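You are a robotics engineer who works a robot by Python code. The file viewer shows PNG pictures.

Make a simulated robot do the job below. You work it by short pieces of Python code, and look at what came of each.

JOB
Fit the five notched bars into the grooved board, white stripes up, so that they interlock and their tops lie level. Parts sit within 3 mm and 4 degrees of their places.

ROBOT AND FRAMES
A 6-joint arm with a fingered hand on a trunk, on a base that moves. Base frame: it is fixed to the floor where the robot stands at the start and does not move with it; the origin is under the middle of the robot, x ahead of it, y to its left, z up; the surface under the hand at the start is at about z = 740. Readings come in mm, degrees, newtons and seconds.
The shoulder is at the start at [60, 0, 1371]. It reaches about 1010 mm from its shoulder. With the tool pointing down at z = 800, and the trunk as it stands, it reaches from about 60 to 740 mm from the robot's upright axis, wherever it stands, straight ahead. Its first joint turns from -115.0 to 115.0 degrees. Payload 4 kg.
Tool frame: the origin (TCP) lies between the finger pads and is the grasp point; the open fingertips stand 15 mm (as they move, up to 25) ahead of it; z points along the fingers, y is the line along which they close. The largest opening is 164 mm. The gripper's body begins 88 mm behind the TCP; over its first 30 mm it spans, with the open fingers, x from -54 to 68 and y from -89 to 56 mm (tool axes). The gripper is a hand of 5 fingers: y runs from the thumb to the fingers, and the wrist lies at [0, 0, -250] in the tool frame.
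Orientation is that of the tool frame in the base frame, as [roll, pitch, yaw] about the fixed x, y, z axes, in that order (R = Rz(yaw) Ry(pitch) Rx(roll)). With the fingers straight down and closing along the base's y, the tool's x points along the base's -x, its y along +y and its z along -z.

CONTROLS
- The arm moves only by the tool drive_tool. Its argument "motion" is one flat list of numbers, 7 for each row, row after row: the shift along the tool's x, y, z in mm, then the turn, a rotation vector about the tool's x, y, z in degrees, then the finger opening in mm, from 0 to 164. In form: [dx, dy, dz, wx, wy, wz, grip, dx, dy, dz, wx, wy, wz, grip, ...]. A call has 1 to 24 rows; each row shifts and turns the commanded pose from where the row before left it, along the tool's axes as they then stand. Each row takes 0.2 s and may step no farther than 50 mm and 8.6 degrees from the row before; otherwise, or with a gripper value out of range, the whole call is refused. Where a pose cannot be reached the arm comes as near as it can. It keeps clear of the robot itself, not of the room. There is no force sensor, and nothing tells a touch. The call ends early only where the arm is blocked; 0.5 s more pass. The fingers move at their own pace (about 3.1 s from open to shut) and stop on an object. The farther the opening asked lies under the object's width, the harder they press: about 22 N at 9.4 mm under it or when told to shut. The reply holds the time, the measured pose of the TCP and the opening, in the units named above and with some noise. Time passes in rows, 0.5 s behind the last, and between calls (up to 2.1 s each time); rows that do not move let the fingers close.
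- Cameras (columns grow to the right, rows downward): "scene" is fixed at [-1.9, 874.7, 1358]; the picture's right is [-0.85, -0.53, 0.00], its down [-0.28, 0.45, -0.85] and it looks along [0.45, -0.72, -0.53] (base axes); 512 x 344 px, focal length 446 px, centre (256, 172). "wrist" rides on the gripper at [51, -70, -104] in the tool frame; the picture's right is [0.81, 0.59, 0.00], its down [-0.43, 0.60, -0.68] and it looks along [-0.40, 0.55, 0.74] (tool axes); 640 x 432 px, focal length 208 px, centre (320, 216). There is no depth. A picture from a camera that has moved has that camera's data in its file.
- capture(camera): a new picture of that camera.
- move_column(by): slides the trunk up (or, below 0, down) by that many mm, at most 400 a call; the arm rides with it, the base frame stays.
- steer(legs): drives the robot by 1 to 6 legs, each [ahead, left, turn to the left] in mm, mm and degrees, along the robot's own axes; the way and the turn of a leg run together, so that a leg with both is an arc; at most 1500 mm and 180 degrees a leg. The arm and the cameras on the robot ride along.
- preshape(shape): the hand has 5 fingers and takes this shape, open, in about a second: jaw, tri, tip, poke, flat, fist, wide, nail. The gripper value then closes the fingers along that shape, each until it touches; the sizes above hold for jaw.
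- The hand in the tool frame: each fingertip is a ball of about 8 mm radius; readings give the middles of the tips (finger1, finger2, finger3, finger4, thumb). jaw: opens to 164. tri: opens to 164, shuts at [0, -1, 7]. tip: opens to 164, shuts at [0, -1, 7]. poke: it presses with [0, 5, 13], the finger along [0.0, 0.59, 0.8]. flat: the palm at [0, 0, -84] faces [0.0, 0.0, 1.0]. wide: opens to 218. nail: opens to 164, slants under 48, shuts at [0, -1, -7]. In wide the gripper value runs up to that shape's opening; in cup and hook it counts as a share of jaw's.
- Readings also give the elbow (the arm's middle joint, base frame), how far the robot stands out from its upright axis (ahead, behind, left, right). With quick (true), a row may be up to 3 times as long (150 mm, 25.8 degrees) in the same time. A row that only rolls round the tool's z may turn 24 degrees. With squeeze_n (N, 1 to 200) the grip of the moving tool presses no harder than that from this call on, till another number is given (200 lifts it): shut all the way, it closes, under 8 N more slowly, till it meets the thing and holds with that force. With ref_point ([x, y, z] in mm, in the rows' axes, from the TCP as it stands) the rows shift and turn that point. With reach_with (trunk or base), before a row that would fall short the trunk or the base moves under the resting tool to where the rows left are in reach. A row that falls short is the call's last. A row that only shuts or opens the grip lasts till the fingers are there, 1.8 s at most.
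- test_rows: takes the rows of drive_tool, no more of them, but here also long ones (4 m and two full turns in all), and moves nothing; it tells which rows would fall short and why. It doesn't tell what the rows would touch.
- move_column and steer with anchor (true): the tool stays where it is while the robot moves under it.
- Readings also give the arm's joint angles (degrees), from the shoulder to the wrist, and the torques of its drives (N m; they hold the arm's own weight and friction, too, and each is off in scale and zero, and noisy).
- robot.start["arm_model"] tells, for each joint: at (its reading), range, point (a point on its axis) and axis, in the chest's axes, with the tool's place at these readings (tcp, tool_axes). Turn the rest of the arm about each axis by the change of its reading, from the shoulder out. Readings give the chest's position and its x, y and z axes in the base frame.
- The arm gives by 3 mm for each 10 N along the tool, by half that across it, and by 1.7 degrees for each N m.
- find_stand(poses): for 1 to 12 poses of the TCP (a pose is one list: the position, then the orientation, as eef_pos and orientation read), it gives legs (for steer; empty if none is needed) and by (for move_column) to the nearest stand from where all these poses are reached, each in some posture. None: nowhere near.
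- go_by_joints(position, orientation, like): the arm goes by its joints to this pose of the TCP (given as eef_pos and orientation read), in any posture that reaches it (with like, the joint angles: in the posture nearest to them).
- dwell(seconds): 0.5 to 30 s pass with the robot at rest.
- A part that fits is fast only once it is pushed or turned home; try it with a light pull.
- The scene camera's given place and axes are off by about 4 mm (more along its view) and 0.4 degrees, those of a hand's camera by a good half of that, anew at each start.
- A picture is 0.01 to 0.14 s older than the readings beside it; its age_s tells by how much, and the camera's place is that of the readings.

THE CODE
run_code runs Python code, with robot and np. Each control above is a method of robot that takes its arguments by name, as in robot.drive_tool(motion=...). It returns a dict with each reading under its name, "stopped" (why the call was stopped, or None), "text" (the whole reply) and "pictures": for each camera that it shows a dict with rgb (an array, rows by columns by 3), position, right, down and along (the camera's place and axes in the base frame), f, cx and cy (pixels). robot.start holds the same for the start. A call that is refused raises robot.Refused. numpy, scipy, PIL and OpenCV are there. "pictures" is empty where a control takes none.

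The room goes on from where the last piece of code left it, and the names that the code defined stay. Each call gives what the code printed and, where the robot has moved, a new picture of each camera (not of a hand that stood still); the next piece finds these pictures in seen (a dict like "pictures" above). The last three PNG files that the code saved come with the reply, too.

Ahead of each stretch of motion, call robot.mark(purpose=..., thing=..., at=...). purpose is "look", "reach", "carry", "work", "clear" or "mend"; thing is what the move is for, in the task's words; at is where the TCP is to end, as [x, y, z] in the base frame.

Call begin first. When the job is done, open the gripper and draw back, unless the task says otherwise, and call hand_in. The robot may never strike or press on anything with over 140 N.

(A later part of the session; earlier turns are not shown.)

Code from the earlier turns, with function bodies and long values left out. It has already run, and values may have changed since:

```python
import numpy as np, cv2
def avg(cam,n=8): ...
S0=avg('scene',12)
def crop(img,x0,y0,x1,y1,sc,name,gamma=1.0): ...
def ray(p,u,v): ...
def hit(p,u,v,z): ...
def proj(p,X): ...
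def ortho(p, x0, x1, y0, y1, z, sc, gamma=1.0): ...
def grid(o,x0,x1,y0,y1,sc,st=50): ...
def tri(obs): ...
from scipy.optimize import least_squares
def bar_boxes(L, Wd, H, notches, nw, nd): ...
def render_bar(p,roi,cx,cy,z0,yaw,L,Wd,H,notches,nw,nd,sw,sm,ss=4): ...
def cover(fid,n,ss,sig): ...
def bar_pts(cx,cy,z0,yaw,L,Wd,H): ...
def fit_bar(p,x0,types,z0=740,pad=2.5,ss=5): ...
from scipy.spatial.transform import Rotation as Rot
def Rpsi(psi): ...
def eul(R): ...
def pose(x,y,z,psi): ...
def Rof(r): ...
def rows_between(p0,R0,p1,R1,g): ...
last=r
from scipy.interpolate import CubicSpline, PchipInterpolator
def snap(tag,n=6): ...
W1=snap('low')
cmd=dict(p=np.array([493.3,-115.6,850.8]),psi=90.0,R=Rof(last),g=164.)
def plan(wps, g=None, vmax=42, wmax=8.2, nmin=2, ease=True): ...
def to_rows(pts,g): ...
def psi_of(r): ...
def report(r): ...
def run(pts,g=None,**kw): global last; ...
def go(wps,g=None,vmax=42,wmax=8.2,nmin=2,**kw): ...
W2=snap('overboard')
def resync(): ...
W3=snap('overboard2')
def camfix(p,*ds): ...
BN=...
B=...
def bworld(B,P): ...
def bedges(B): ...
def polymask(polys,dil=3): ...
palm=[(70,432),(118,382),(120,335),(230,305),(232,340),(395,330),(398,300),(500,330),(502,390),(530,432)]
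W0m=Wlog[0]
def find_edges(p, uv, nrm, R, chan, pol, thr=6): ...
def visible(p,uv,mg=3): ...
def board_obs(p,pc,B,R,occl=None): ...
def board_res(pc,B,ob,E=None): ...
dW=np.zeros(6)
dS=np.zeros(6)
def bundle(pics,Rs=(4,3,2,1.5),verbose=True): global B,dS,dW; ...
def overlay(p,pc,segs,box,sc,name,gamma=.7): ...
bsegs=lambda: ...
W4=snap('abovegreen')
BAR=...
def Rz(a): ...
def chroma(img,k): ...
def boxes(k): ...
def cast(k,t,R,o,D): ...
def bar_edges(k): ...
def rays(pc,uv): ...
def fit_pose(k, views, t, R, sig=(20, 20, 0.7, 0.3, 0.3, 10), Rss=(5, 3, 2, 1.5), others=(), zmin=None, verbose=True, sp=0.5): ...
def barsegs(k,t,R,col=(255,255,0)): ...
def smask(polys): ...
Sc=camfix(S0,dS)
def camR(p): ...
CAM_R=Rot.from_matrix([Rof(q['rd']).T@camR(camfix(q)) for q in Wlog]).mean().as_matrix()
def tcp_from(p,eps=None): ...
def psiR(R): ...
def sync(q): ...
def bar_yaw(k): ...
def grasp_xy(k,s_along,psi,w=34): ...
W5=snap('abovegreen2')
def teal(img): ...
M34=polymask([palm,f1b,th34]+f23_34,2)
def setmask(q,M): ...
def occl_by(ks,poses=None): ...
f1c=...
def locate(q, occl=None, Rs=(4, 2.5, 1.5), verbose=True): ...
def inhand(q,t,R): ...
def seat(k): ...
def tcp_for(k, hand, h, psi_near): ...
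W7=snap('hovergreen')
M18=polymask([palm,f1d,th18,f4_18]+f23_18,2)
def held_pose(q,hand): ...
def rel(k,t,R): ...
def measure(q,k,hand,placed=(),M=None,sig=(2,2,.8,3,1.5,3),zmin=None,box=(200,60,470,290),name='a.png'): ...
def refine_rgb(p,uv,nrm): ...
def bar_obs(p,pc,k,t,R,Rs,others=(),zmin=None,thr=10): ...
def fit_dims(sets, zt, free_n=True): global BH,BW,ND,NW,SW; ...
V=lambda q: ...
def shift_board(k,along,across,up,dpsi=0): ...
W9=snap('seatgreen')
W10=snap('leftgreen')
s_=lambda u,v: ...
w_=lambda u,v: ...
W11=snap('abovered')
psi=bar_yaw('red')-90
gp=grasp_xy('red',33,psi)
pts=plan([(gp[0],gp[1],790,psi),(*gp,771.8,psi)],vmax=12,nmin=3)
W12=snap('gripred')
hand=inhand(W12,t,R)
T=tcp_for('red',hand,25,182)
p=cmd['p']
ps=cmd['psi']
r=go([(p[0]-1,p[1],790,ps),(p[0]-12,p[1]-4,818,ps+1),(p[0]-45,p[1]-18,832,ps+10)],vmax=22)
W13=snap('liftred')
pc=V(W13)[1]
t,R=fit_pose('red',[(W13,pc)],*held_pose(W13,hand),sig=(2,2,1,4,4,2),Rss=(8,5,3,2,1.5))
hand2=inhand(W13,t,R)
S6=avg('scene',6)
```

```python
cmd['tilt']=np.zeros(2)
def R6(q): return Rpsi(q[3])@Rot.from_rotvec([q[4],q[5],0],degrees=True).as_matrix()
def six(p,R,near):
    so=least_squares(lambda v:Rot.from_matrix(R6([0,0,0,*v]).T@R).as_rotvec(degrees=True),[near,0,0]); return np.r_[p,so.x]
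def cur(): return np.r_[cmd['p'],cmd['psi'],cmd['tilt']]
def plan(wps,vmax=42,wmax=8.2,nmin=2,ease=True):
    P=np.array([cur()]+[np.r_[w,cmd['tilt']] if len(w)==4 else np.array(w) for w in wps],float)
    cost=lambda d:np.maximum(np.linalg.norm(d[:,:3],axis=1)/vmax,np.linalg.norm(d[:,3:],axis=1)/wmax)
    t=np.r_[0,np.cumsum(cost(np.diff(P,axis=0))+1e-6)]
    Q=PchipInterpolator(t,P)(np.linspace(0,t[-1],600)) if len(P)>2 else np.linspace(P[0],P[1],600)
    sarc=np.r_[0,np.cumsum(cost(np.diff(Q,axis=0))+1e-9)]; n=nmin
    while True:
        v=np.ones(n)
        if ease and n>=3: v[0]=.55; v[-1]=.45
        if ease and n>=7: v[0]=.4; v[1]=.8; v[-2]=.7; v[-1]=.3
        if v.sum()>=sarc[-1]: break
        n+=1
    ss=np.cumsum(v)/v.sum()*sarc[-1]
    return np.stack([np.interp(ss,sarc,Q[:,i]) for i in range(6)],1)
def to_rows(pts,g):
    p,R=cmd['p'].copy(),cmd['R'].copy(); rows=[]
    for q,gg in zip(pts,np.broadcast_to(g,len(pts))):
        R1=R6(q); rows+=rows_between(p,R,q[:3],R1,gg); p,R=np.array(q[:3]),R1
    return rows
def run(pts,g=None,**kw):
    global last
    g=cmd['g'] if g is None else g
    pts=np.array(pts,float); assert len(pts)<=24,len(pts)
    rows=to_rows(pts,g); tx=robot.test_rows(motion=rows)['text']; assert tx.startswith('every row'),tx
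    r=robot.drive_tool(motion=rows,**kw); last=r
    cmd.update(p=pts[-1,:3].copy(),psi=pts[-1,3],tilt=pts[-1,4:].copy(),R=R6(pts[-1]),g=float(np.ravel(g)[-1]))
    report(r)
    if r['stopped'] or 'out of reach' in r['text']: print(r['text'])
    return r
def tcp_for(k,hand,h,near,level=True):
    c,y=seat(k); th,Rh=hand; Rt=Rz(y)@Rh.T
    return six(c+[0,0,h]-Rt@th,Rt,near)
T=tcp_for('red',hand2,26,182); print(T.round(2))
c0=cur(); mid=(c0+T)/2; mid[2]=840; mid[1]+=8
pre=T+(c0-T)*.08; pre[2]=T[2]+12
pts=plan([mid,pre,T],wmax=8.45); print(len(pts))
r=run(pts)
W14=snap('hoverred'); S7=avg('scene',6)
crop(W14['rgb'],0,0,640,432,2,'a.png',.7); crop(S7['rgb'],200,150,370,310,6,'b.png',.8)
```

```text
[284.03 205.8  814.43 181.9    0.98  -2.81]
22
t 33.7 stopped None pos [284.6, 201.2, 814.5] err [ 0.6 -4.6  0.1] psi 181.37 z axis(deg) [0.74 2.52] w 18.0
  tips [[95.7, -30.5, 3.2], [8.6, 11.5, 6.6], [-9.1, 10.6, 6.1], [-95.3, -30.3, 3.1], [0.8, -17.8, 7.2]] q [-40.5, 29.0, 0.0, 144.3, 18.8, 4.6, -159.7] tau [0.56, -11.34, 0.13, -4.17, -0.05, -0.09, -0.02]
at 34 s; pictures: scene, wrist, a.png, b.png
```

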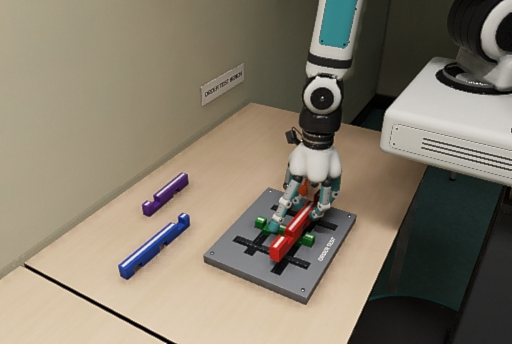

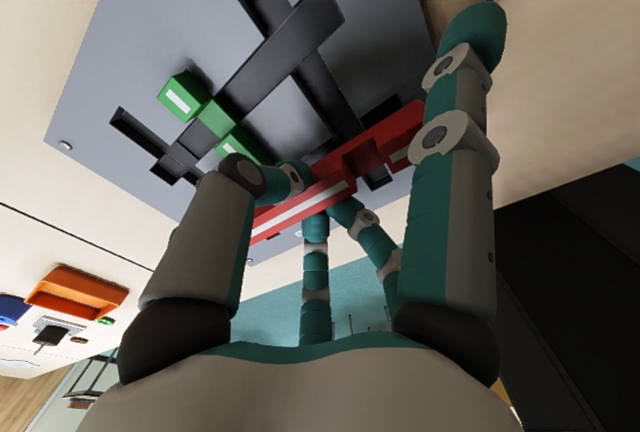

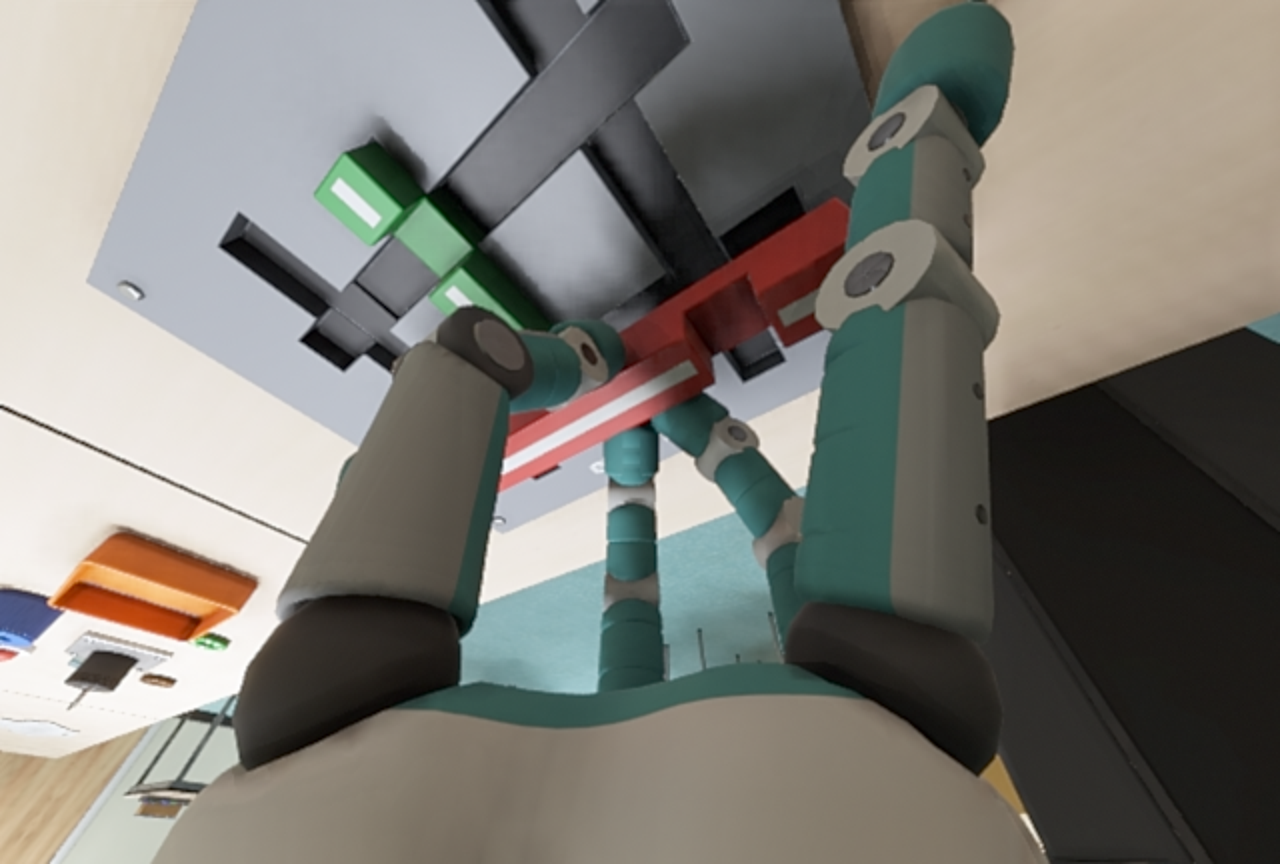

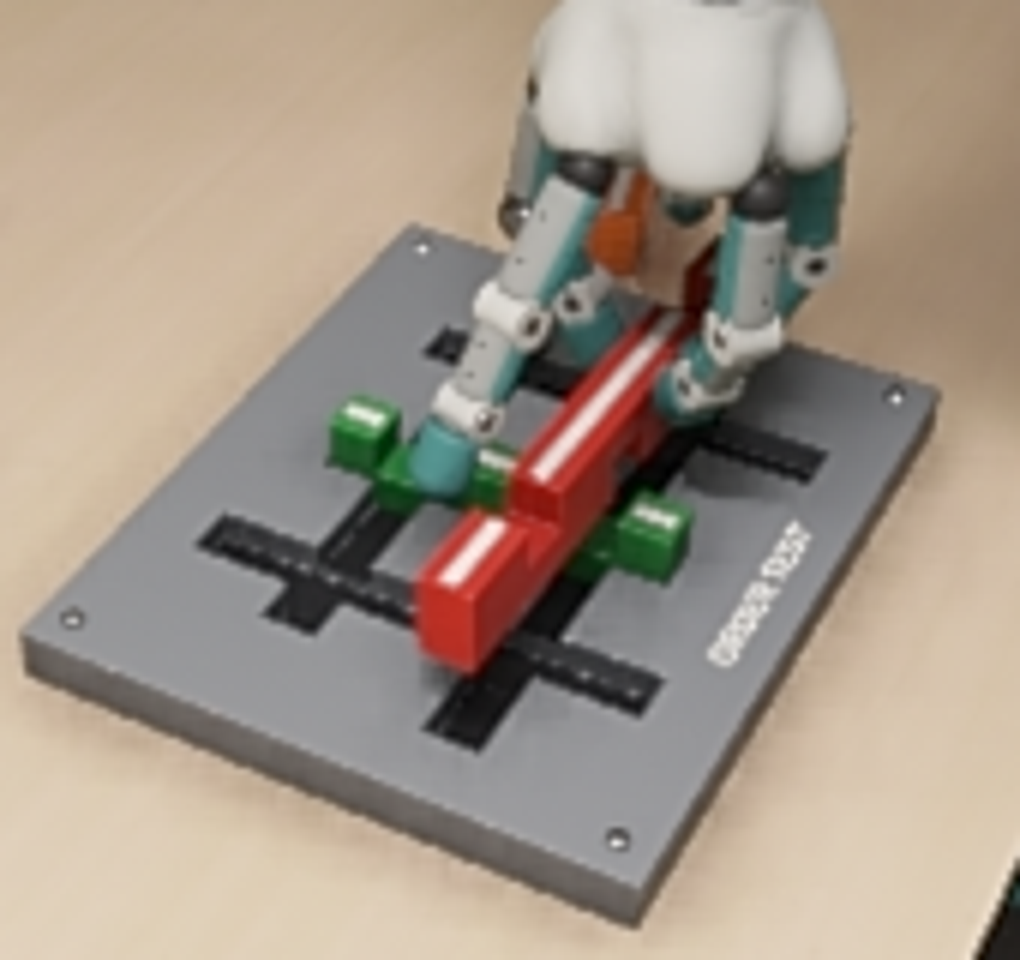

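```python
f1e=[(391,305),(400,275),(404,215),(415,168),(406,150),(422,120),(424,90),(421,75),(437,50),(445,20),(470,0),(500,2),(509,25),(503,62),(491,80),(488,130),(502,155),(494,178),(498,320),(498,332)]
th19=[(138,305),(160,262),(198,180),(218,168),(224,155),(242,151),(262,165),(276,165),(288,158),(306,161),(316,178),(308,193),(285,206),(258,210),(240,310)]
f23_19=[[(299,345),(302,220),(332,212),(333,345)],[(326,214),(352,196),(380,214),(398,246),(412,255),(410,300),(390,300),(378,275),(346,232)]]
M19=polymask([palm,f1e,th19]+f23_19,2)
def hand_mask_scene(polys,org,sc): return smask([[(org[0]+u/sc,org[1]+v/sc) for u,v in P_] for P_ in polys])
S7['mask']=hand_mask_scene([[(400,470),(440,400),(480,280),(560,150),(520,140),(540,0),(860,0),(850,250),(790,370),(750,420),(690,440),(645,410),(660,340),(700,300),(640,300),(600,375),(560,345),(510,420),(480,490),(440,505)]],(200,150),6)
setmask(W14,M19); W14['eps']=np.zeros(6); t,R=held_pose(W14,hand2)
W14['occl']=occl_by(['red','green'],{'red':(t,R)})
GOOD=[W0m,W1,W2,W3,W4,W5,W7,W9,W10,W14]
def bundle(pics,Rs=(4,3,2,1.5),verbose=True,se=(.8,.8,.8,.08,.08,.08)):
    global B,dW,dS,Sc
    for p in pics: p.setdefault('eps',np.zeros(6))
    for R in Rs:
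        obs=[board_obs(p,camfix(p,dW,p['eps']),B,R if p is pics[-1] else min(R,2),p.get('occl')) for p in pics]; obS=board_obs(S0,camfix(S0,dS),B,min(R,2))
        nb=len(BN)
        def unp(x): return dict(zip(BN,x[:nb])),x[nb:nb+6],x[nb+6:nb+12],x[nb+12:].reshape(-1,6)
        def res(x):
            b,w,s_,ep=unp(x); E=np.array([[*e[0],*e[1]] for e in bedges(b)])
            r=[board_res(camfix(p,w,e),b,o,E)/.5 for p,o,e in zip(pics,obs,ep) if len(o)]+[board_res(camfix(S0,s_),b,obS,E)/.6]
            r=np.concatenate(r); r=np.sign(r)*np.sqrt(2*(np.sqrt(1+r*r)-1))
            return np.concatenate([r,w/[1.5,1.5,2,.2,.2,.2],s_/[3,3,5,.3,.3,.3],(ep/se).ravel()])
        x=np.r_[[B[k] for k in BN],dW,dS,np.ravel([p['eps'] for p in pics])]
        so=least_squares(res,x,max_nfev=8); B,dW,dS,ep=unp(so.x)
        for p,e in zip(pics,ep): p['eps']=e
    Sc=camfix(S0,dS)
    if verbose:
        sd=np.sqrt(np.diag(np.linalg.inv(so.jac.T@so.jac)))
        print({k:round(float(v),2) for k,v in B.items()}); print('sd',sd[:4].round(2),'dW',dW.round(2),'in tool',(CAM_R@dW[:3]).round(2),'dS',dS.round(2))
        for p,o in zip(pics,obs): print(p['tag'],len(o),np.median(abs(board_res(camfix(p,dW,p['eps']),B,o))).round(2) if len(o) else None,p['eps'].round(2))
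Bold=dict(B); dWold=dW.copy(); Scold=Sc
bundle(GOOD,Rs=(8,4,2,1.5))
dB=np.array([B[k]-Bold[k] for k in('cx','cy','z')]); print('board shift',dB)
BAR['green']['t']=BAR['green']['t']+dB
pc=V(W14)[1]
overlay(W14,pc,[(a,b,(0,255,255)) for a,b in bsegs()]+barsegs('green',BAR['green']['t'],BAR['green']['R']),(30,0,470,280),3,'a.png')
```

```text
{'cx': 320.91, 'cy': 242.0, 'z': 761.4, 'yaw': 2.3, 'ha': 110.07, 'hb': 135.01, 'gw': 21.07, 'a1': -35.07, 'b1l': -110.78, 'b1h': 110.25, 'a2': 34.99, 'b2l': -100.68, 'b2h': 90.57, 'c1': 62.05, 'c1l': -82.5, 'c1h': 82.48, 'c2': 1.91, 'c2l': -65.45, 'c2h': 65.29, 'c3': -70.12, 'c3l': -87.54, 'c3h': 65.51}
sd [0.59 0.6  1.66 0.08] dW [ 1.84  0.17  1.18 -0.12  0.26  0.02] in tool [0.95 1.82 0.75] dS [ 0.05 -0.81 -5.61 -0.07  0.15  0.21]
start 36 0.09 [ 0.51 -0.69  0.35  0.04 -0.   -0.03]
low 186 0.31 [-0.54 -0.23 -0.32  0.01  0.01  0.06]
overboard 227 0.09 [ 0.04  0.08  0.62  0.07 -0.03  0.05]
overboard2 365 0.1 [ 0.04  1.   -0.89 -0.05 -0.    0.03]
abovegreen 249 0.1 [-0.01 -0.13 -0.8  -0.04  0.02 -0.1 ]
abovegreen2 121 0.08 [ 0.39  0.53 -0.66  0.    0.02  0.03]
hovergreen 307 0.12 [ 0.19  0.46  0.71  0.02 -0.09  0.05]
seatgreen 312 0.11 [-0.09 -0.61  1.3   0.04  0.01  0.04]
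leftgreen 306 0.11 [-0.4  -0.29  0.09 -0.05  0.08 -0.03]
hoverred 297 0.12 [ 0.39 -0.09 -0.22 -0.05  0.03 -0.08]
board shift [-1.28669636  1.71816747  0.40531581]
at 34 s; pictures: a.png
```

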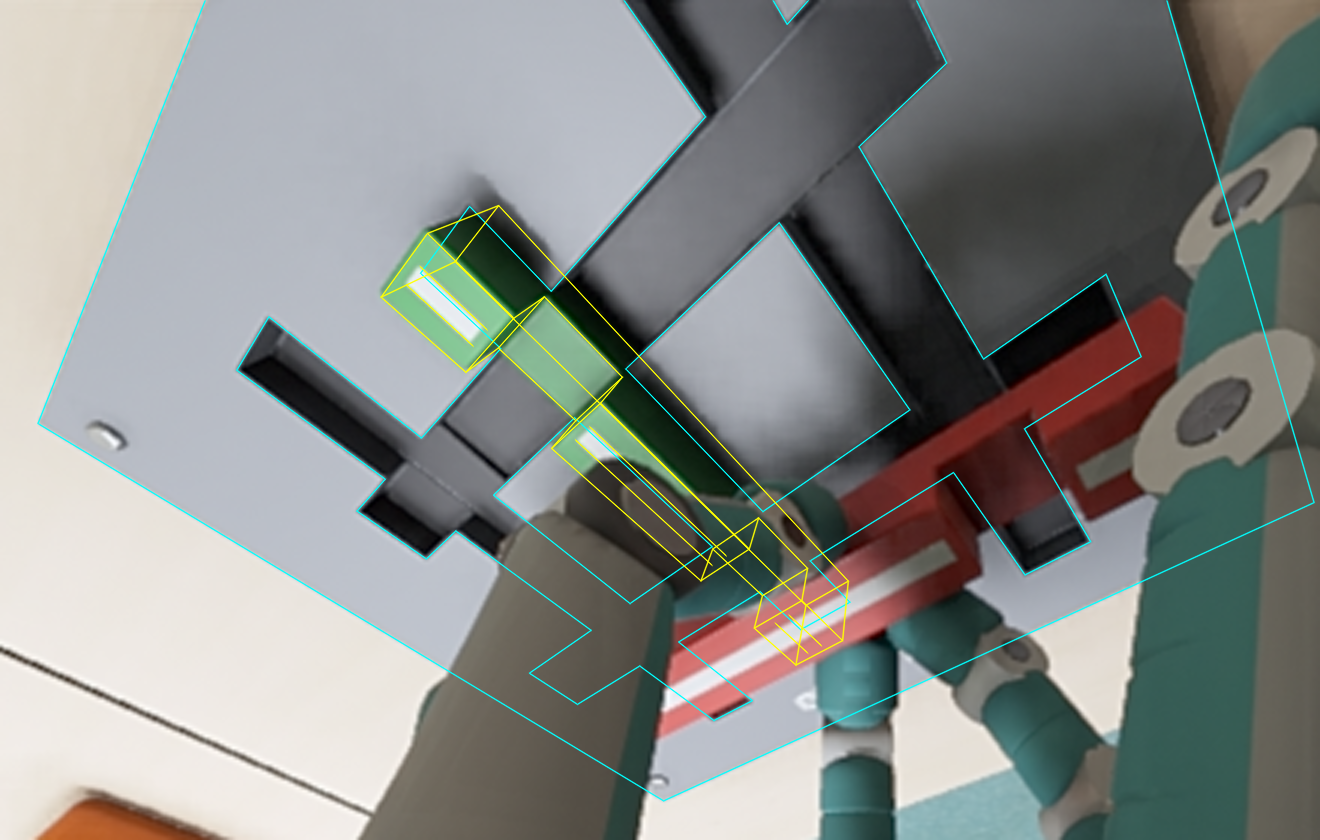

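```python
def groove_dims():
    m1=(B['b1l']+B['b1h'])/2; m2=(B['b2l']+B['b2h'])/2; m3=(B['c3l']+B['c3h'])/2; m0=(B['c1l']+B['c1h'])/2; mg=(B['c2l']+B['c2h'])/2
    BAR['red'].update(L=B['b1h']-B['b1l']-2.4,n=[(m1-B['c1'],1),(m1-B['c2'],-1),(m1-B['c3'],1)])
    BAR['blue'].update(L=B['b2h']-B['b2l']-2.4,n=[(m2-B['c1'],1),(m2-B['c2'],-1),(m2-B['c3'],-1)])
    BAR['purple'].update(L=B['c3h']-B['c3l']-2.4,n=[(B['a1']-m3,-1),(B['a2']-m3,1)])
    BAR['orange'].update(L=B['c1h']-B['c1l']-2.4,n=[(B['a1']-m0,-1),(B['a2']-m0,-1)])
    BAR['green'].update(L=B['c2h']-B['c2l']-2.2,n=[(B['a1']-mg,1),(B['a2']-mg,1)])
    for k in BAR: print(k,round(BAR[k]['L'],2),[(round(c,2),t) for c,t in BAR[k]['n']])
groove_dims()
c,y=seat('green'); tg,Rg=fit_pose('green',[V(W10),V(W14)],c+[0,0,-11.5],Rz(y),sig=(1,1,2,.3,.3,1),zmin=B['z']+1.5); rel('green',tg,Rg); BAR['green'].update(t=tg,R=Rg)
t,R=held_pose(W14,hand2); t=t+tcp_from(W14)[1]@CAM_R@(dW[:3]-dWold[:3])
t1,R1=fit_pose('red',[V(W14)],t,R,sig=(2,2,1.5,3,3,2),Rss=(6,4,2,1.5),others=['green']); rel('red',t1,R1); inhand(W14,t1,R1)
t,R=fit_pose('red',[V(W14),(S7,Sc)],t1,R1,sig=(2,2,1.5,3,3,2),Rss=(2.5,2,1.5),others=['green']); rel('red',t,R); hand3=inhand(W14,t,R)
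overlay(W14,V(W14)[1],barsegs('red',t,R),(230,80,450,260),6,'a.png')
overlay(S7,Sc,barsegs('red',t,R)+barsegs('green',tg,Rg,(0,255,255)),(245,180,335,280),11,'b.png')
print(tcp_from(W14)[0],six(*tcp_from(W14),182).round(2))
```

```text
green 128.54 [(np.float64(-34.99), 1), (np.float64(35.07), 1)]
red 218.63 [(np.float64(-62.32), 1), (np.float64(-2.18), -1), (np.float64(69.85), 1)]
purple 150.65 [(np.float64(-24.06), -1), (np.float64(46.0), 1)]
blue 188.85 [(np.float64(-67.1), 1), (np.float64(-6.96), -1), (np.float64(65.06), -1)]
orange 162.59 [(np.float64(-35.06), -1), (np.float64(35.0), -1)]
green t [320.49 242.   752.56] rpy [-0.09 -0.07  1.99] sd [0.13 0.27 0.45 0.25 0.27 0.17] bias [-0.05 -0.15 -0.04 -0.12] n [137, 109] med [np.float64(0.21), np.float64(0.15)]
green vs place: along/across/up [-0.35 -1.9  -8.84] roll/pitch/yaw [-0.09 -0.07 -0.31] ends [array([-0.34, -1.55, -8.92]), array([-0.35, -2.25, -8.76])]
red t [289.1  234.63 786.96] rpy [ -1.7    0.64 -89.15] sd [0.19 0.47 0.8  0.35 0.47 0.3 ] bias [-0.13 -0.1 ] n [196] med [np.float64(0.12)]
red vs place: along/across/up [ 5.81  2.99 25.57] roll/pitch/yaw [-1.7   0.64 -1.46] ends [array([ 5.86,  5.77, 26.78]), array([ 5.77,  0.21, 24.35])]
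in hand [-30.92  -3.1   29.31] [177.58   1.93   0.73]
red t [288.71 234.7  786.14] rpy [ -1.47   0.66 -89.17] sd [0.15 0.14 0.21 0.29 0.19 0.11] bias [-0.21 -0.06 -0.34  0.15] n [199, 109] med [np.float64(0.15), np.float64(0.17)]
red vs place: along/across/up [ 5.73  2.6  24.75] roll/pitch/yaw [-1.47  0.66 -1.48] ends [array([ 5.78,  5.42, 26.01]), array([ 5.69, -0.21, 23.48])]
in hand [-30.96  -2.7   30.13] [177.81   1.9    0.75]
[286.51817106 202.35656857 814.82357875] [ 2.8652e+02  2.0236e+02  8.1482e+02  1.8159e+02  7.6000e-01 -2.5500e+00]
at 34 s; pictures: a.png, b.png
```

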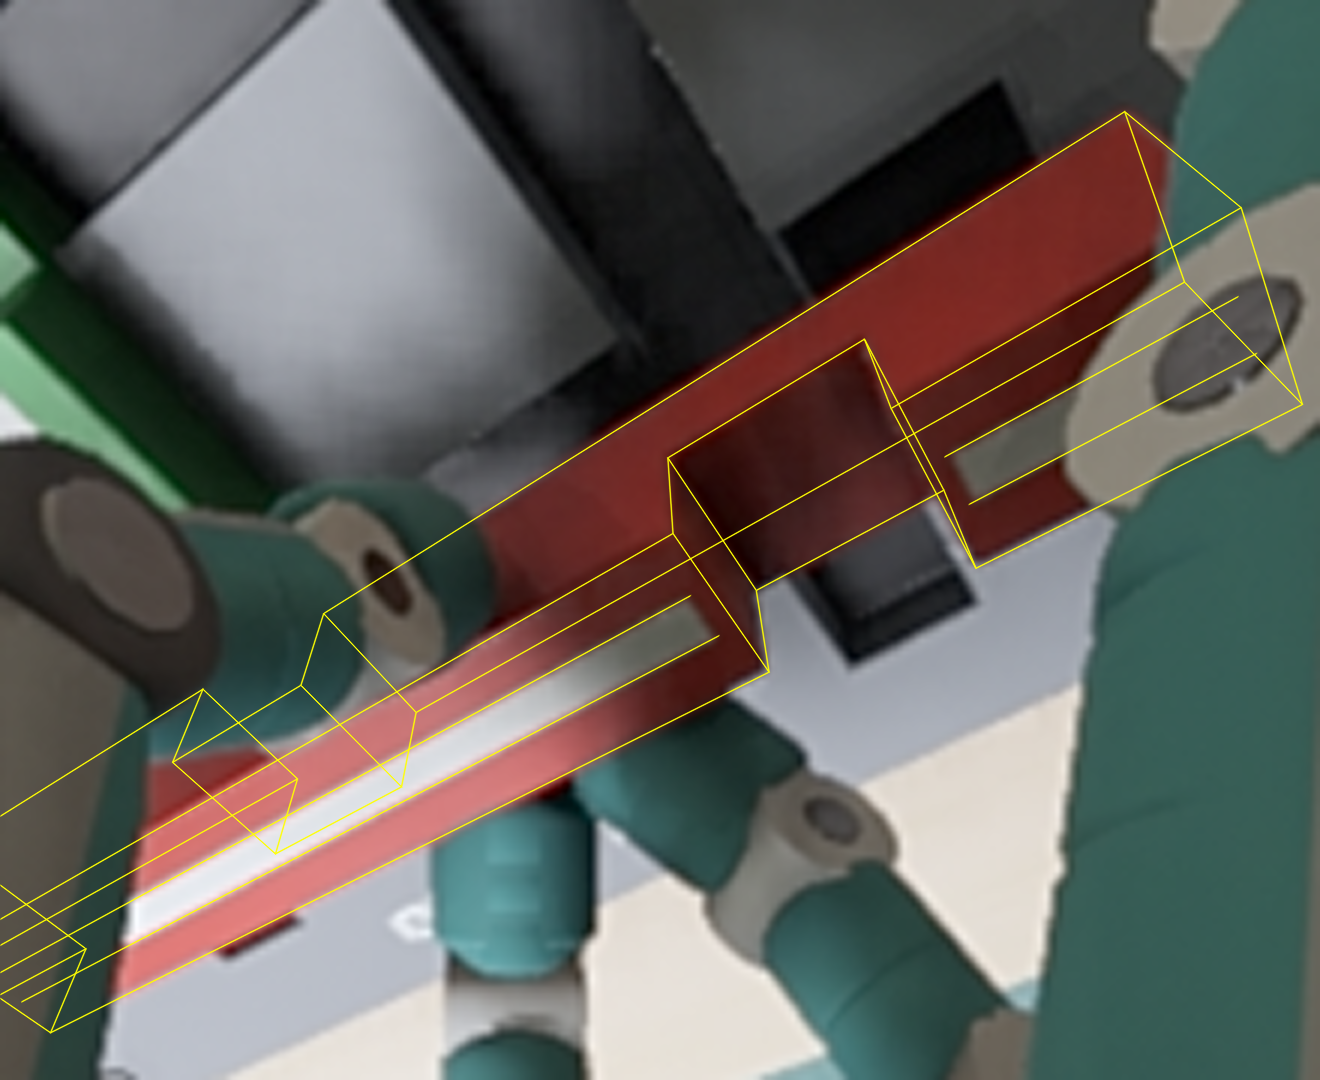

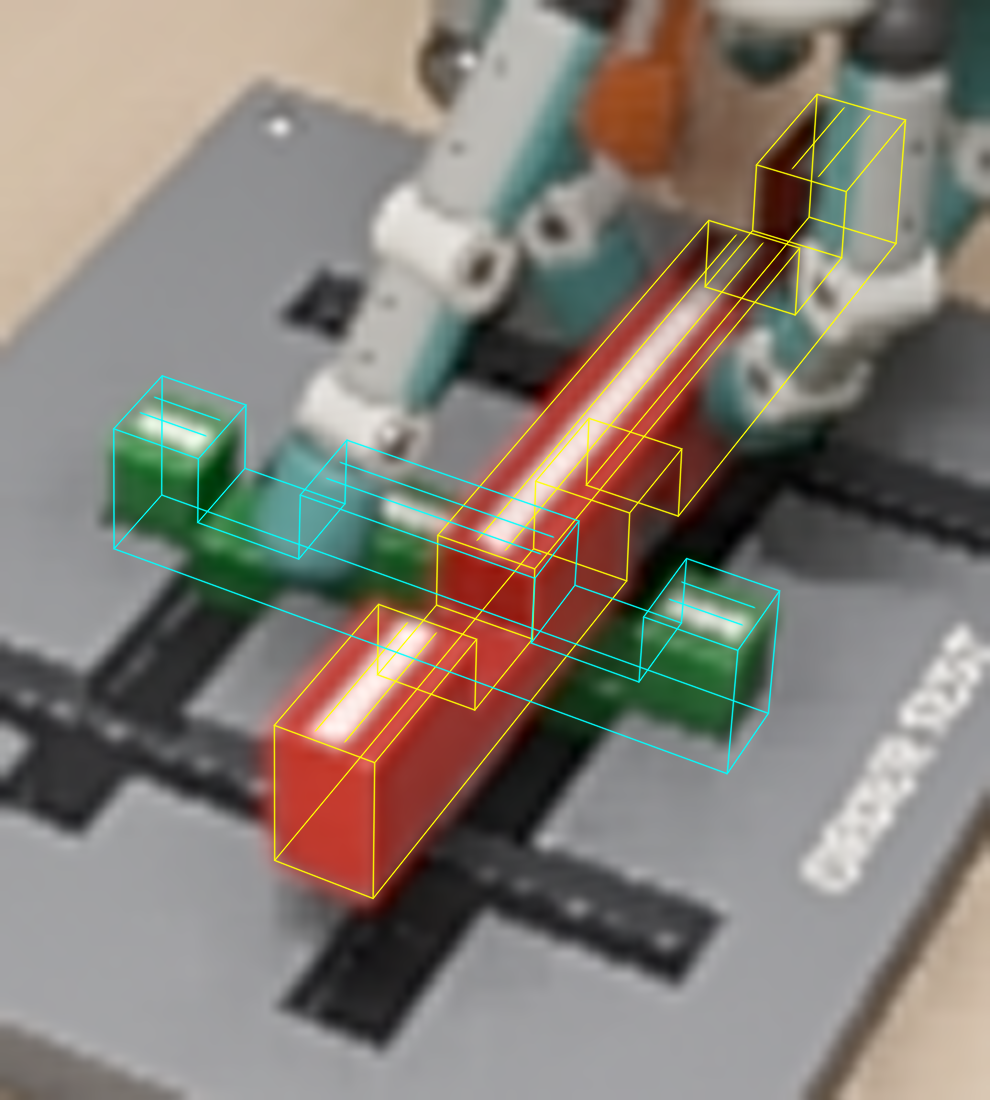

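```python
c,y=seat('green'); BAR['green'].update(t=c+[0,0,-11.5],R=Rz(y))
def resync_pic(q):
    # the commanded pose is taken to be the pose seen in the picture
    p,R=tcp_from(q); cmd['p']=p; print('seen pose',six(p,R,cmd['psi']).round(2),'commanded',cur().round(2))
def aim(k,hand,h,frac=1.0,plane=False,dxy=(0,0)):
    c,y=seat(k); th,Rh=hand; T=six(np.zeros(3),Rz(y)@Rh.T,cmd['psi']); T[4:]*=frac
    if plane:
        az=np.arctan2(cmd['p'][1]-1,cmd['p'][0]-59); u=np.array([np.cos(az),np.sin(az)]); zt=R6(T)[:2,2]; zt=u*(u@zt)
        so=least_squares(lambda v:(R6([0,0,0,T[3],*v])[:2,2]-zt)*50,T[4:]); T[4:]=so.x
    Rb=R6(T)@Rh; T[3]+=(y-np.degrees(np.arctan2(Rb[1,0],Rb[0,0]))+180)%360-180
    Rb=R6(T)@Rh
    T[:3]=c+[0,0,h]+Rz(y)@[*dxy,0]-R6(T)@th
    print('aim',T.round(2),'bar tilt',Rot.from_matrix(Rz(y).T@Rb).as_euler('xyz',degrees=True).round(2)); return T
resync_pic(W14)
T=aim('red',hand3,6.5,.8,True); T1=T.copy(); T1[2]+=14
pts=plan([T1,T],vmax=6,wmax=1.2); print(len(pts))
r=run(pts)
W15=snap('hoverred2'); S8=avg('scene',6); setmask(W15,M19); W15['eps']=np.zeros(6)
pc=locate(W15,occl_by(['red','green'],{'red':held_pose(W15,hand3)}))
t,R=fit_pose('red',[V(W15)],*held_pose(W15,hand3),sig=(1,1,.4,1,1.5,1.5),Rss=(4,2,1.5),others=['green']); rel('red',t,R); inhand(W15,t,R); resync_pic(W15)
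overlay(W15,pc,barsegs('red',t,R)+[(a,b,(0,255,255)) for a,b in bsegs()],(230,70,450,260),6,'a.png')
overlay(S8,Sc,barsegs('red',t,R),(245,180,335,280),11,'b.png')
```

```text
seen pose [ 2.8652e+02  2.0236e+02  8.1482e+02  1.8159e+02  7.6000e-01 -2.5500e+00] commanded [286.52 202.36 814.82 181.9    0.98  -2.81]
aim [283.96 208.47 797.14 183.09   1.82  -1.44] bar tilt [-0.39 -0.43  0.  ]
6
t 35.2 stopped None pos [280.8, 210.0, 797.1] err [-3.2  1.5 -0. ] psi 183.16 z axis(deg) [1.51 1.59] w 18.9
  tips [[95.7, -30.5, 3.2], [9.2, 12.7, 5.2], [-9.1, 10.6, 6.1], [-95.3, -30.3, 3.1], [0.8, -17.8, 7.2]] q [-43.0, 32.9, 0.0, 142.9, 6.0, 1.9, -146.1] tau [-0.34, -11.84, 0.21, -3.21, 0.06, -0.25, -0.04]
locate hoverred2 n 290 med 0.12 eps [-0.93 -0.42  0.26 -0.04  0.   -0.12] sd [0.12 0.18 0.1  0.06 0.04 0.03]
red t [284.9  241.2  768.37] rpy [ -0.92  -0.77 -87.45] sd [0.19 0.24 0.36 0.31 0.38 0.24] bias [-0.22 -0.05] n [195] med [np.float64(0.1)]
red vs place: along/across/up [-0.92 -0.95  6.97] roll/pitch/yaw [-0.92 -0.77  0.24] ends [array([-0.9 , -1.41,  5.51]), array([-0.93, -0.49,  8.43])]
in hand [-30.58  -2.75  29.94] [177.53   2.4    0.62]
seen pose [283.1  209.64 797.35 183.21   1.57  -1.61] commanded [283.1  209.64 797.35 183.09   1.82  -1.44]
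at 35 s; pictures: scene, wrist, a.png, b.png
```

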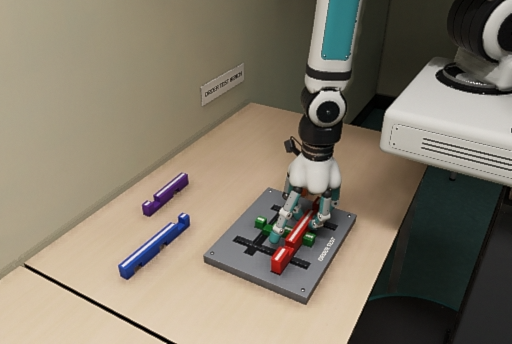

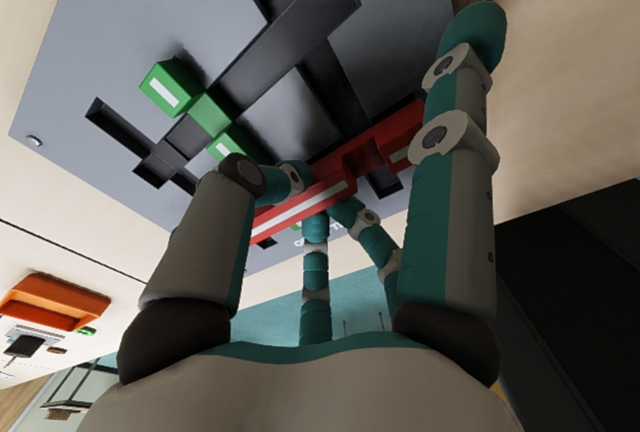

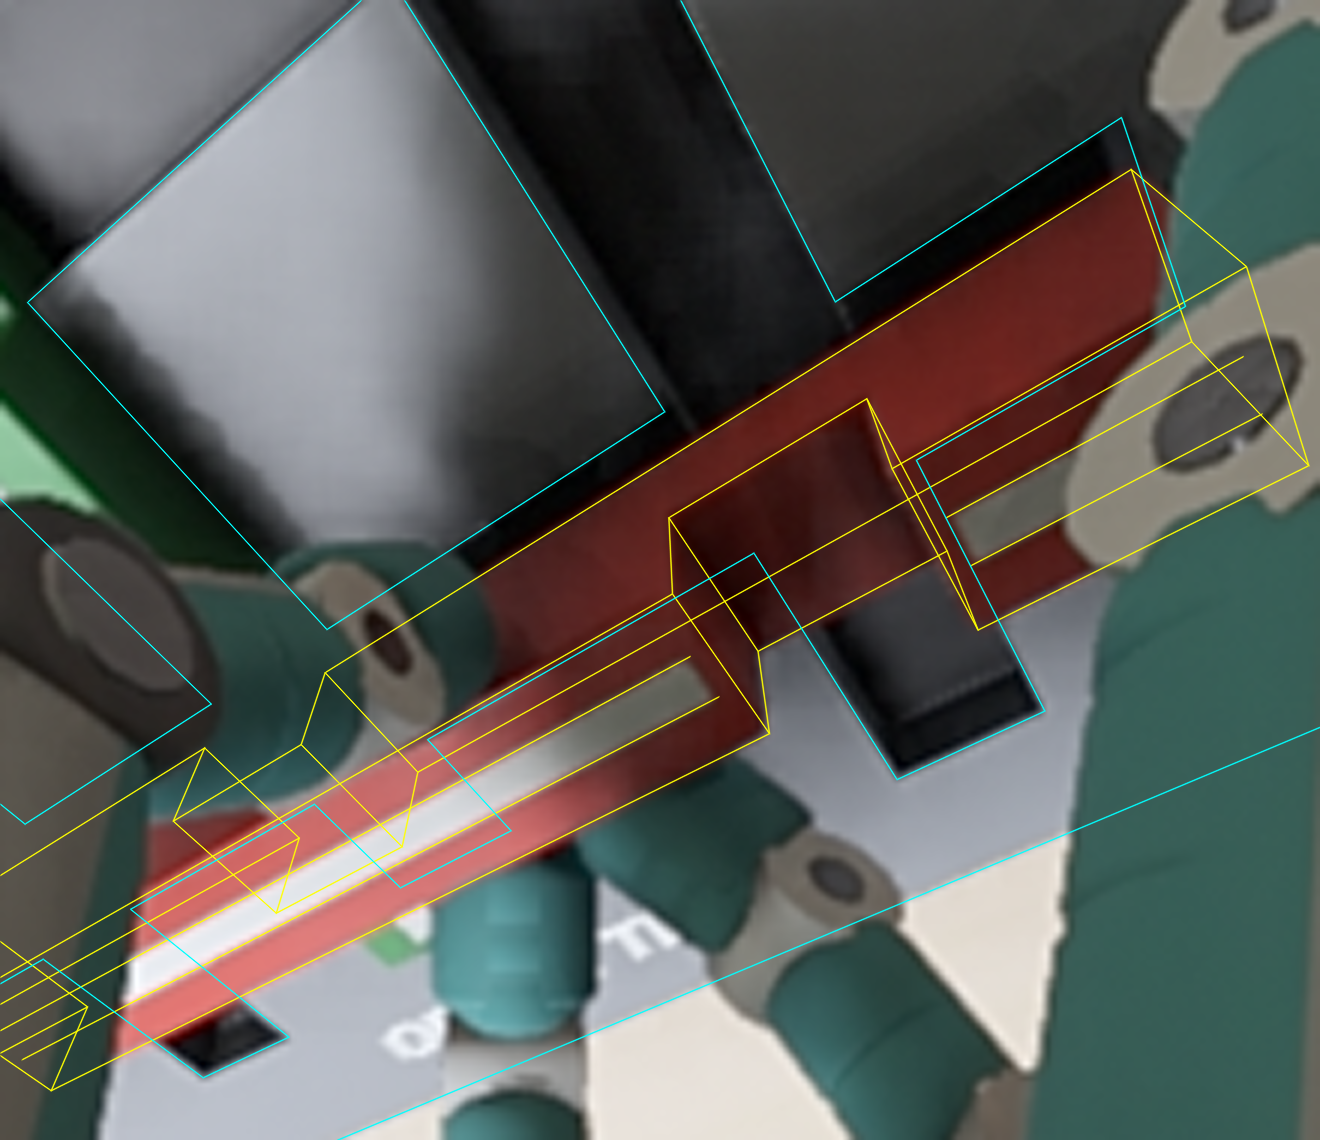

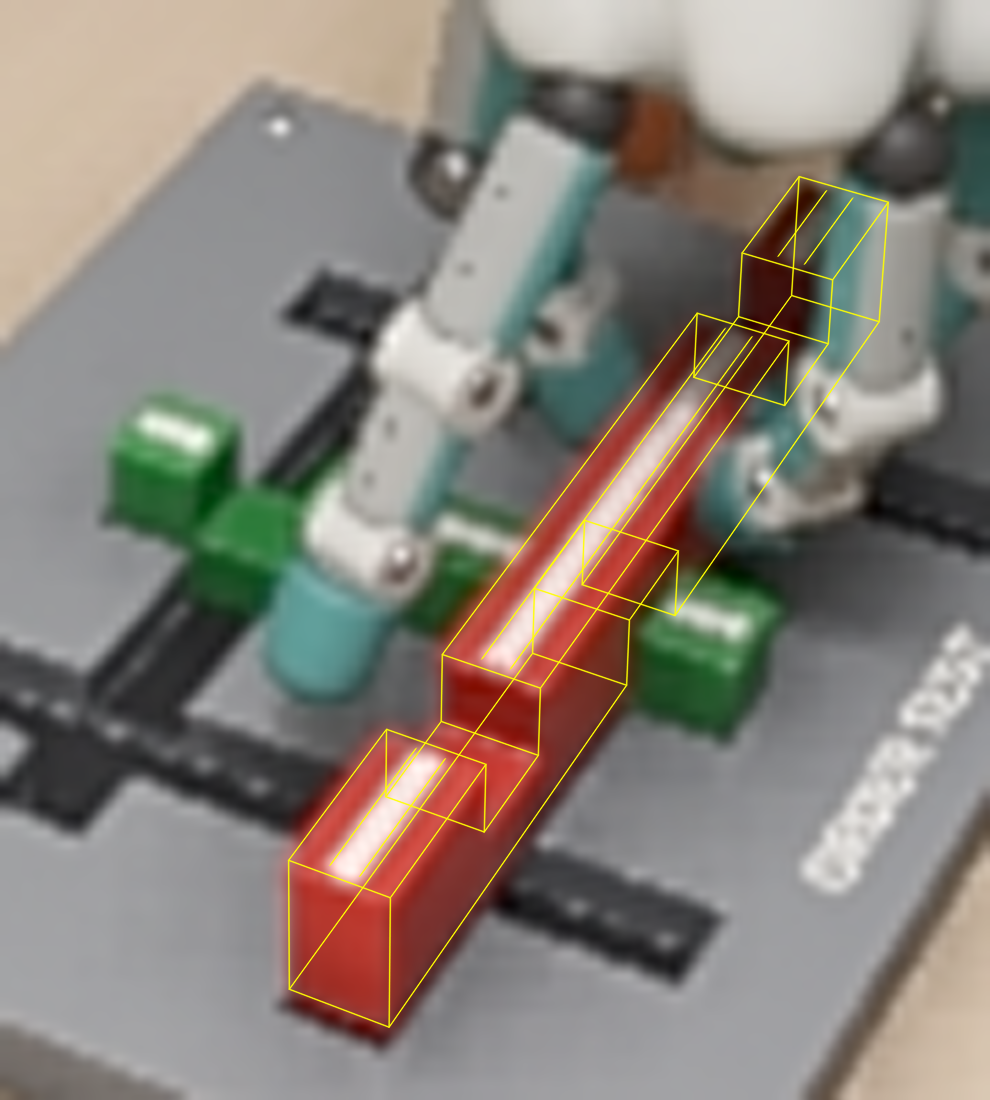

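```python
S8['mask']=hand_mask_scene([[(255,690),(300,480),(370,330),(500,110),(480,0),(990,0),(990,400),(880,520),(790,570),(690,560),(690,460),(790,370),(800,160),(680,150),(650,350),(610,450),(530,420),(440,560),(380,700)]],(245,180),11)
t,R=fit_pose('red',[V(W15),(S8,Sc)],t,R,sig=(1,1,1,1,1.5,1.5),Rss=(2,1.5),others=['green']); d,e=rel('red',t,R); hand4=inhand(W15,t,R)
def nudge(k,t,R,up,dxy=(0,0),yaw=True):
    # shift and turn about the vertical so that the bar's underside centre comes over its place
    c,y=seat(k); dy=((y-np.degrees(np.arctan2(R[1,0],R[0,0]))+180)%360-180) if yaw else 0
    T=cur(); T[:3]=c+[0,0,up]+Rz(y)@[*dxy,0]+Rz(dy)@(cmd['p']-t); T[3]+=dy; print('nudge',(T-cur()).round(2)); return T
T=nudge('red',t,R,-4.5); T1=T.copy(); T1[2]+=9
r=go([T1,T],vmax=3.5)
W16=snap('inred'); S9=avg('scene',6); setmask(W16,M19); W16['eps']=np.zeros(6)
pc=locate(W16,occl_by(['red','green'],{'red':held_pose(W16,hand4)}))
t,R=fit_pose('red',[V(W16)],*held_pose(W16,hand4),sig=(1,1,.4,1,1.5,1.5),Rss=(4,2,1.5),others=['green'],zmin=B['z']+1.5); rel('red',t,R); inhand(W16,t,R); print(cur().round(2)); resync_pic(W16)
overlay(W16,pc,barsegs('red',t,R)+[(a,b,(0,255,255)) for a,b in bsegs()],(230,70,450,260),6,'a.png')
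overlay(S9,Sc,barsegs('red',t,R),(245,180,335,280),11,'b.png')
```

```text
red t [284.7  241.18 768.04] rpy [ -0.93  -0.85 -87.41] sd [0.15 0.14 0.21 0.27 0.18 0.1 ] bias [-0.25 -0.04 -0.35  0.14] n [197, 117] med [np.float64(0.11), np.float64(0.2)]
red vs place: along/across/up [-0.9  -1.14  6.65] roll/pitch/yaw [-0.93 -0.85  0.29] ends [array([-0.89, -1.7 ,  5.03]), array([-0.91, -0.59,  8.26])]
in hand [-30.56  -2.55  30.26] [177.51   2.48   0.57]
nudge [  1.02  -0.85 -11.15  -0.29   0.     0.  ]
t 36.5 stopped None pos [282.3, 207.1, 785.7] err [-1.8 -1.7 -0.5] psi 182.57 z axis(deg) [1.44 1.37] w 18.4
  tips [[95.7, -30.5, 3.2], [9.7, 12.1, 5.8], [-9.1, 10.6, 6.1], [-95.3, -30.3, 3.1], [0.8, -17.8, 7.2]] q [-42.8, 35.1, 0.0, 142.0, 6.3, 0.7, -146.1] tau [0.09, -12.76, 0.18, -4.3, 0.18, -0.47, -0.11]
locate inred n 299 med 0.13 eps [-0.8   0.45  0.25 -0.08  0.04 -0.09] sd [0.11 0.17 0.1  0.05 0.04 0.03]
red t [285.14 240.67 757.18] rpy [ -1.45   0.29 -87.15] sd [0.2  0.35 0.38 0.52 0.43 0.27] bias [-0.06 -0.09] n [159] med [np.float64(0.11)]
red vs place: along/across/up [-0.37 -0.73 -4.22] roll/pitch/yaw [-1.45  0.29  0.55] ends [array([-0.37, -1.77, -3.66]), array([-0.38,  0.32, -4.78])]
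in hand [-31.27  -1.63  30.13] [ 1.7699e+02  1.2000e+00 -1.5000e-01]
[284.12 208.79 786.2  182.8    1.82  -1.44]
seen pose [284.22 208.54 786.43 182.71   1.56  -1.49] commanded [284.22 208.54 786.43 182.8    1.82  -1.44]
at 37 s; pictures: scene, wrist, a.png, b.png
```

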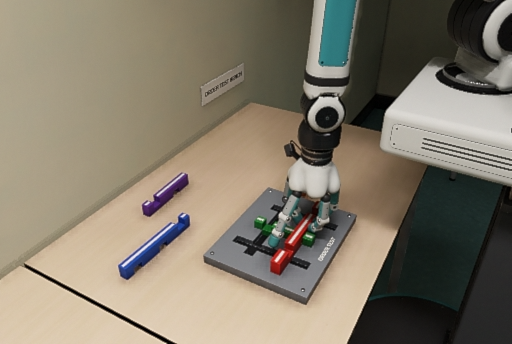

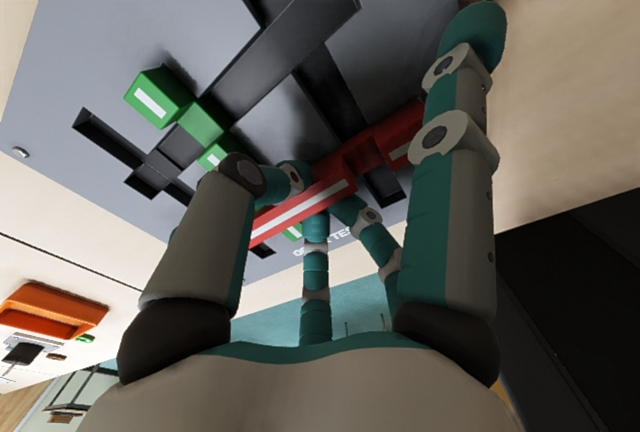

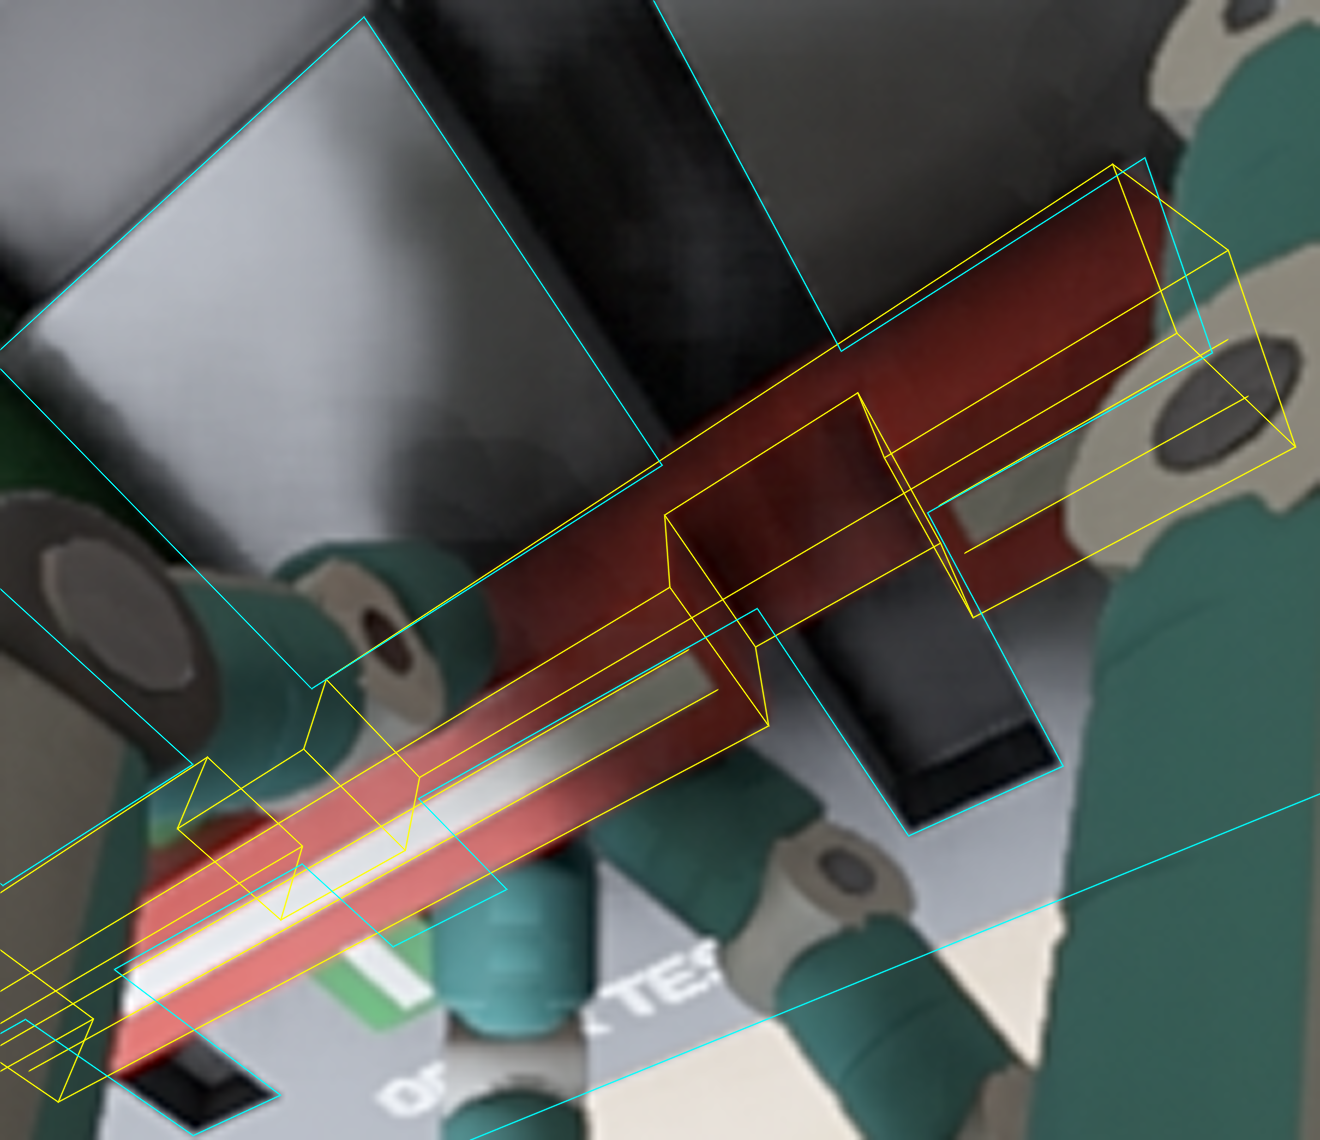

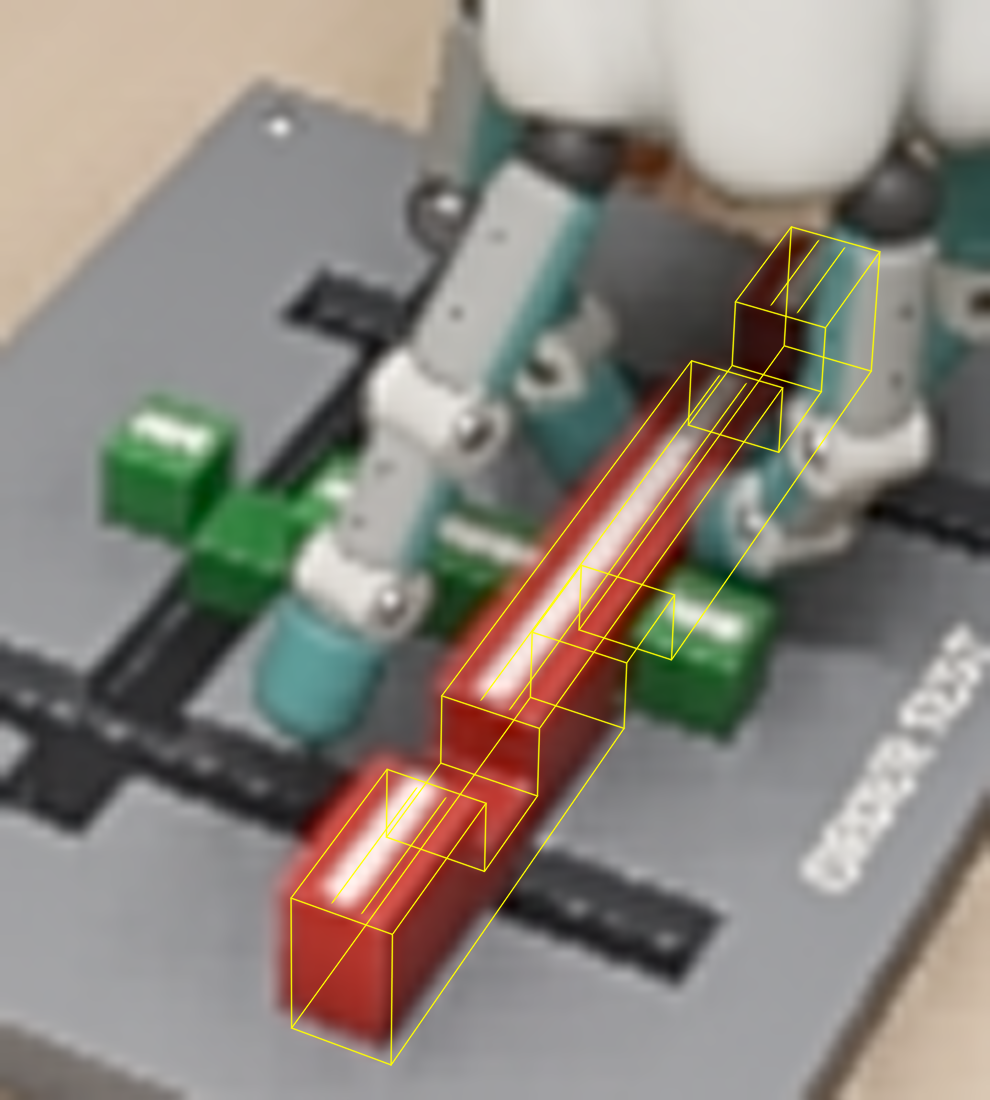

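```python
S9['mask']=hand_mask_scene([[(245,720),(290,520),(360,370),(490,150),(480,0),(990,0),(990,440),(870,560),(790,590),(690,580),(685,490),(790,410),(800,200),(680,190),(640,400),(600,490),(530,460),(430,600),(370,745)]],(245,180),11)
t,R=fit_pose('red',[V(W16),(S9,Sc)],t,R,sig=(1,1,1,1,1.5,1.5),Rss=(2.5,2,1.5),others=['green'],zmin=B['z']+1.5); d,e=rel('red',t,R); hand5=inhand(W16,t,R)
overlay(S9,Sc,barsegs('red',t,R)+[(a,b,(0,255,255)) for a,b in bsegs()],(255,225,325,285),14,'b.png')
crop(np.hstack([S8['rgb'][225:285,255:325],S9['rgb'][225:285,255:325]]),0,0,140,60,10,'a.png',.7)
```

```text
red t [285.65 240.99 758.26] rpy [ -1.72   1.07 -87.62] sd [0.18 0.27 0.23 0.5  0.2  0.11] bias [-0.01 -0.11 -0.19  0.15] n [156, 95] med [np.float64(0.09), np.float64(0.14)]
red vs place: along/across/up [-0.67 -0.21 -3.14] roll/pitch/yaw [-1.72  1.07  0.07] ends [array([-0.66, -0.35, -1.09]), array([-0.69, -0.07, -5.19])]
in hand [-31.6   -2.18  29.08] [176.73   0.43   0.34]
at 37 s; pictures: b.png, a.png
```

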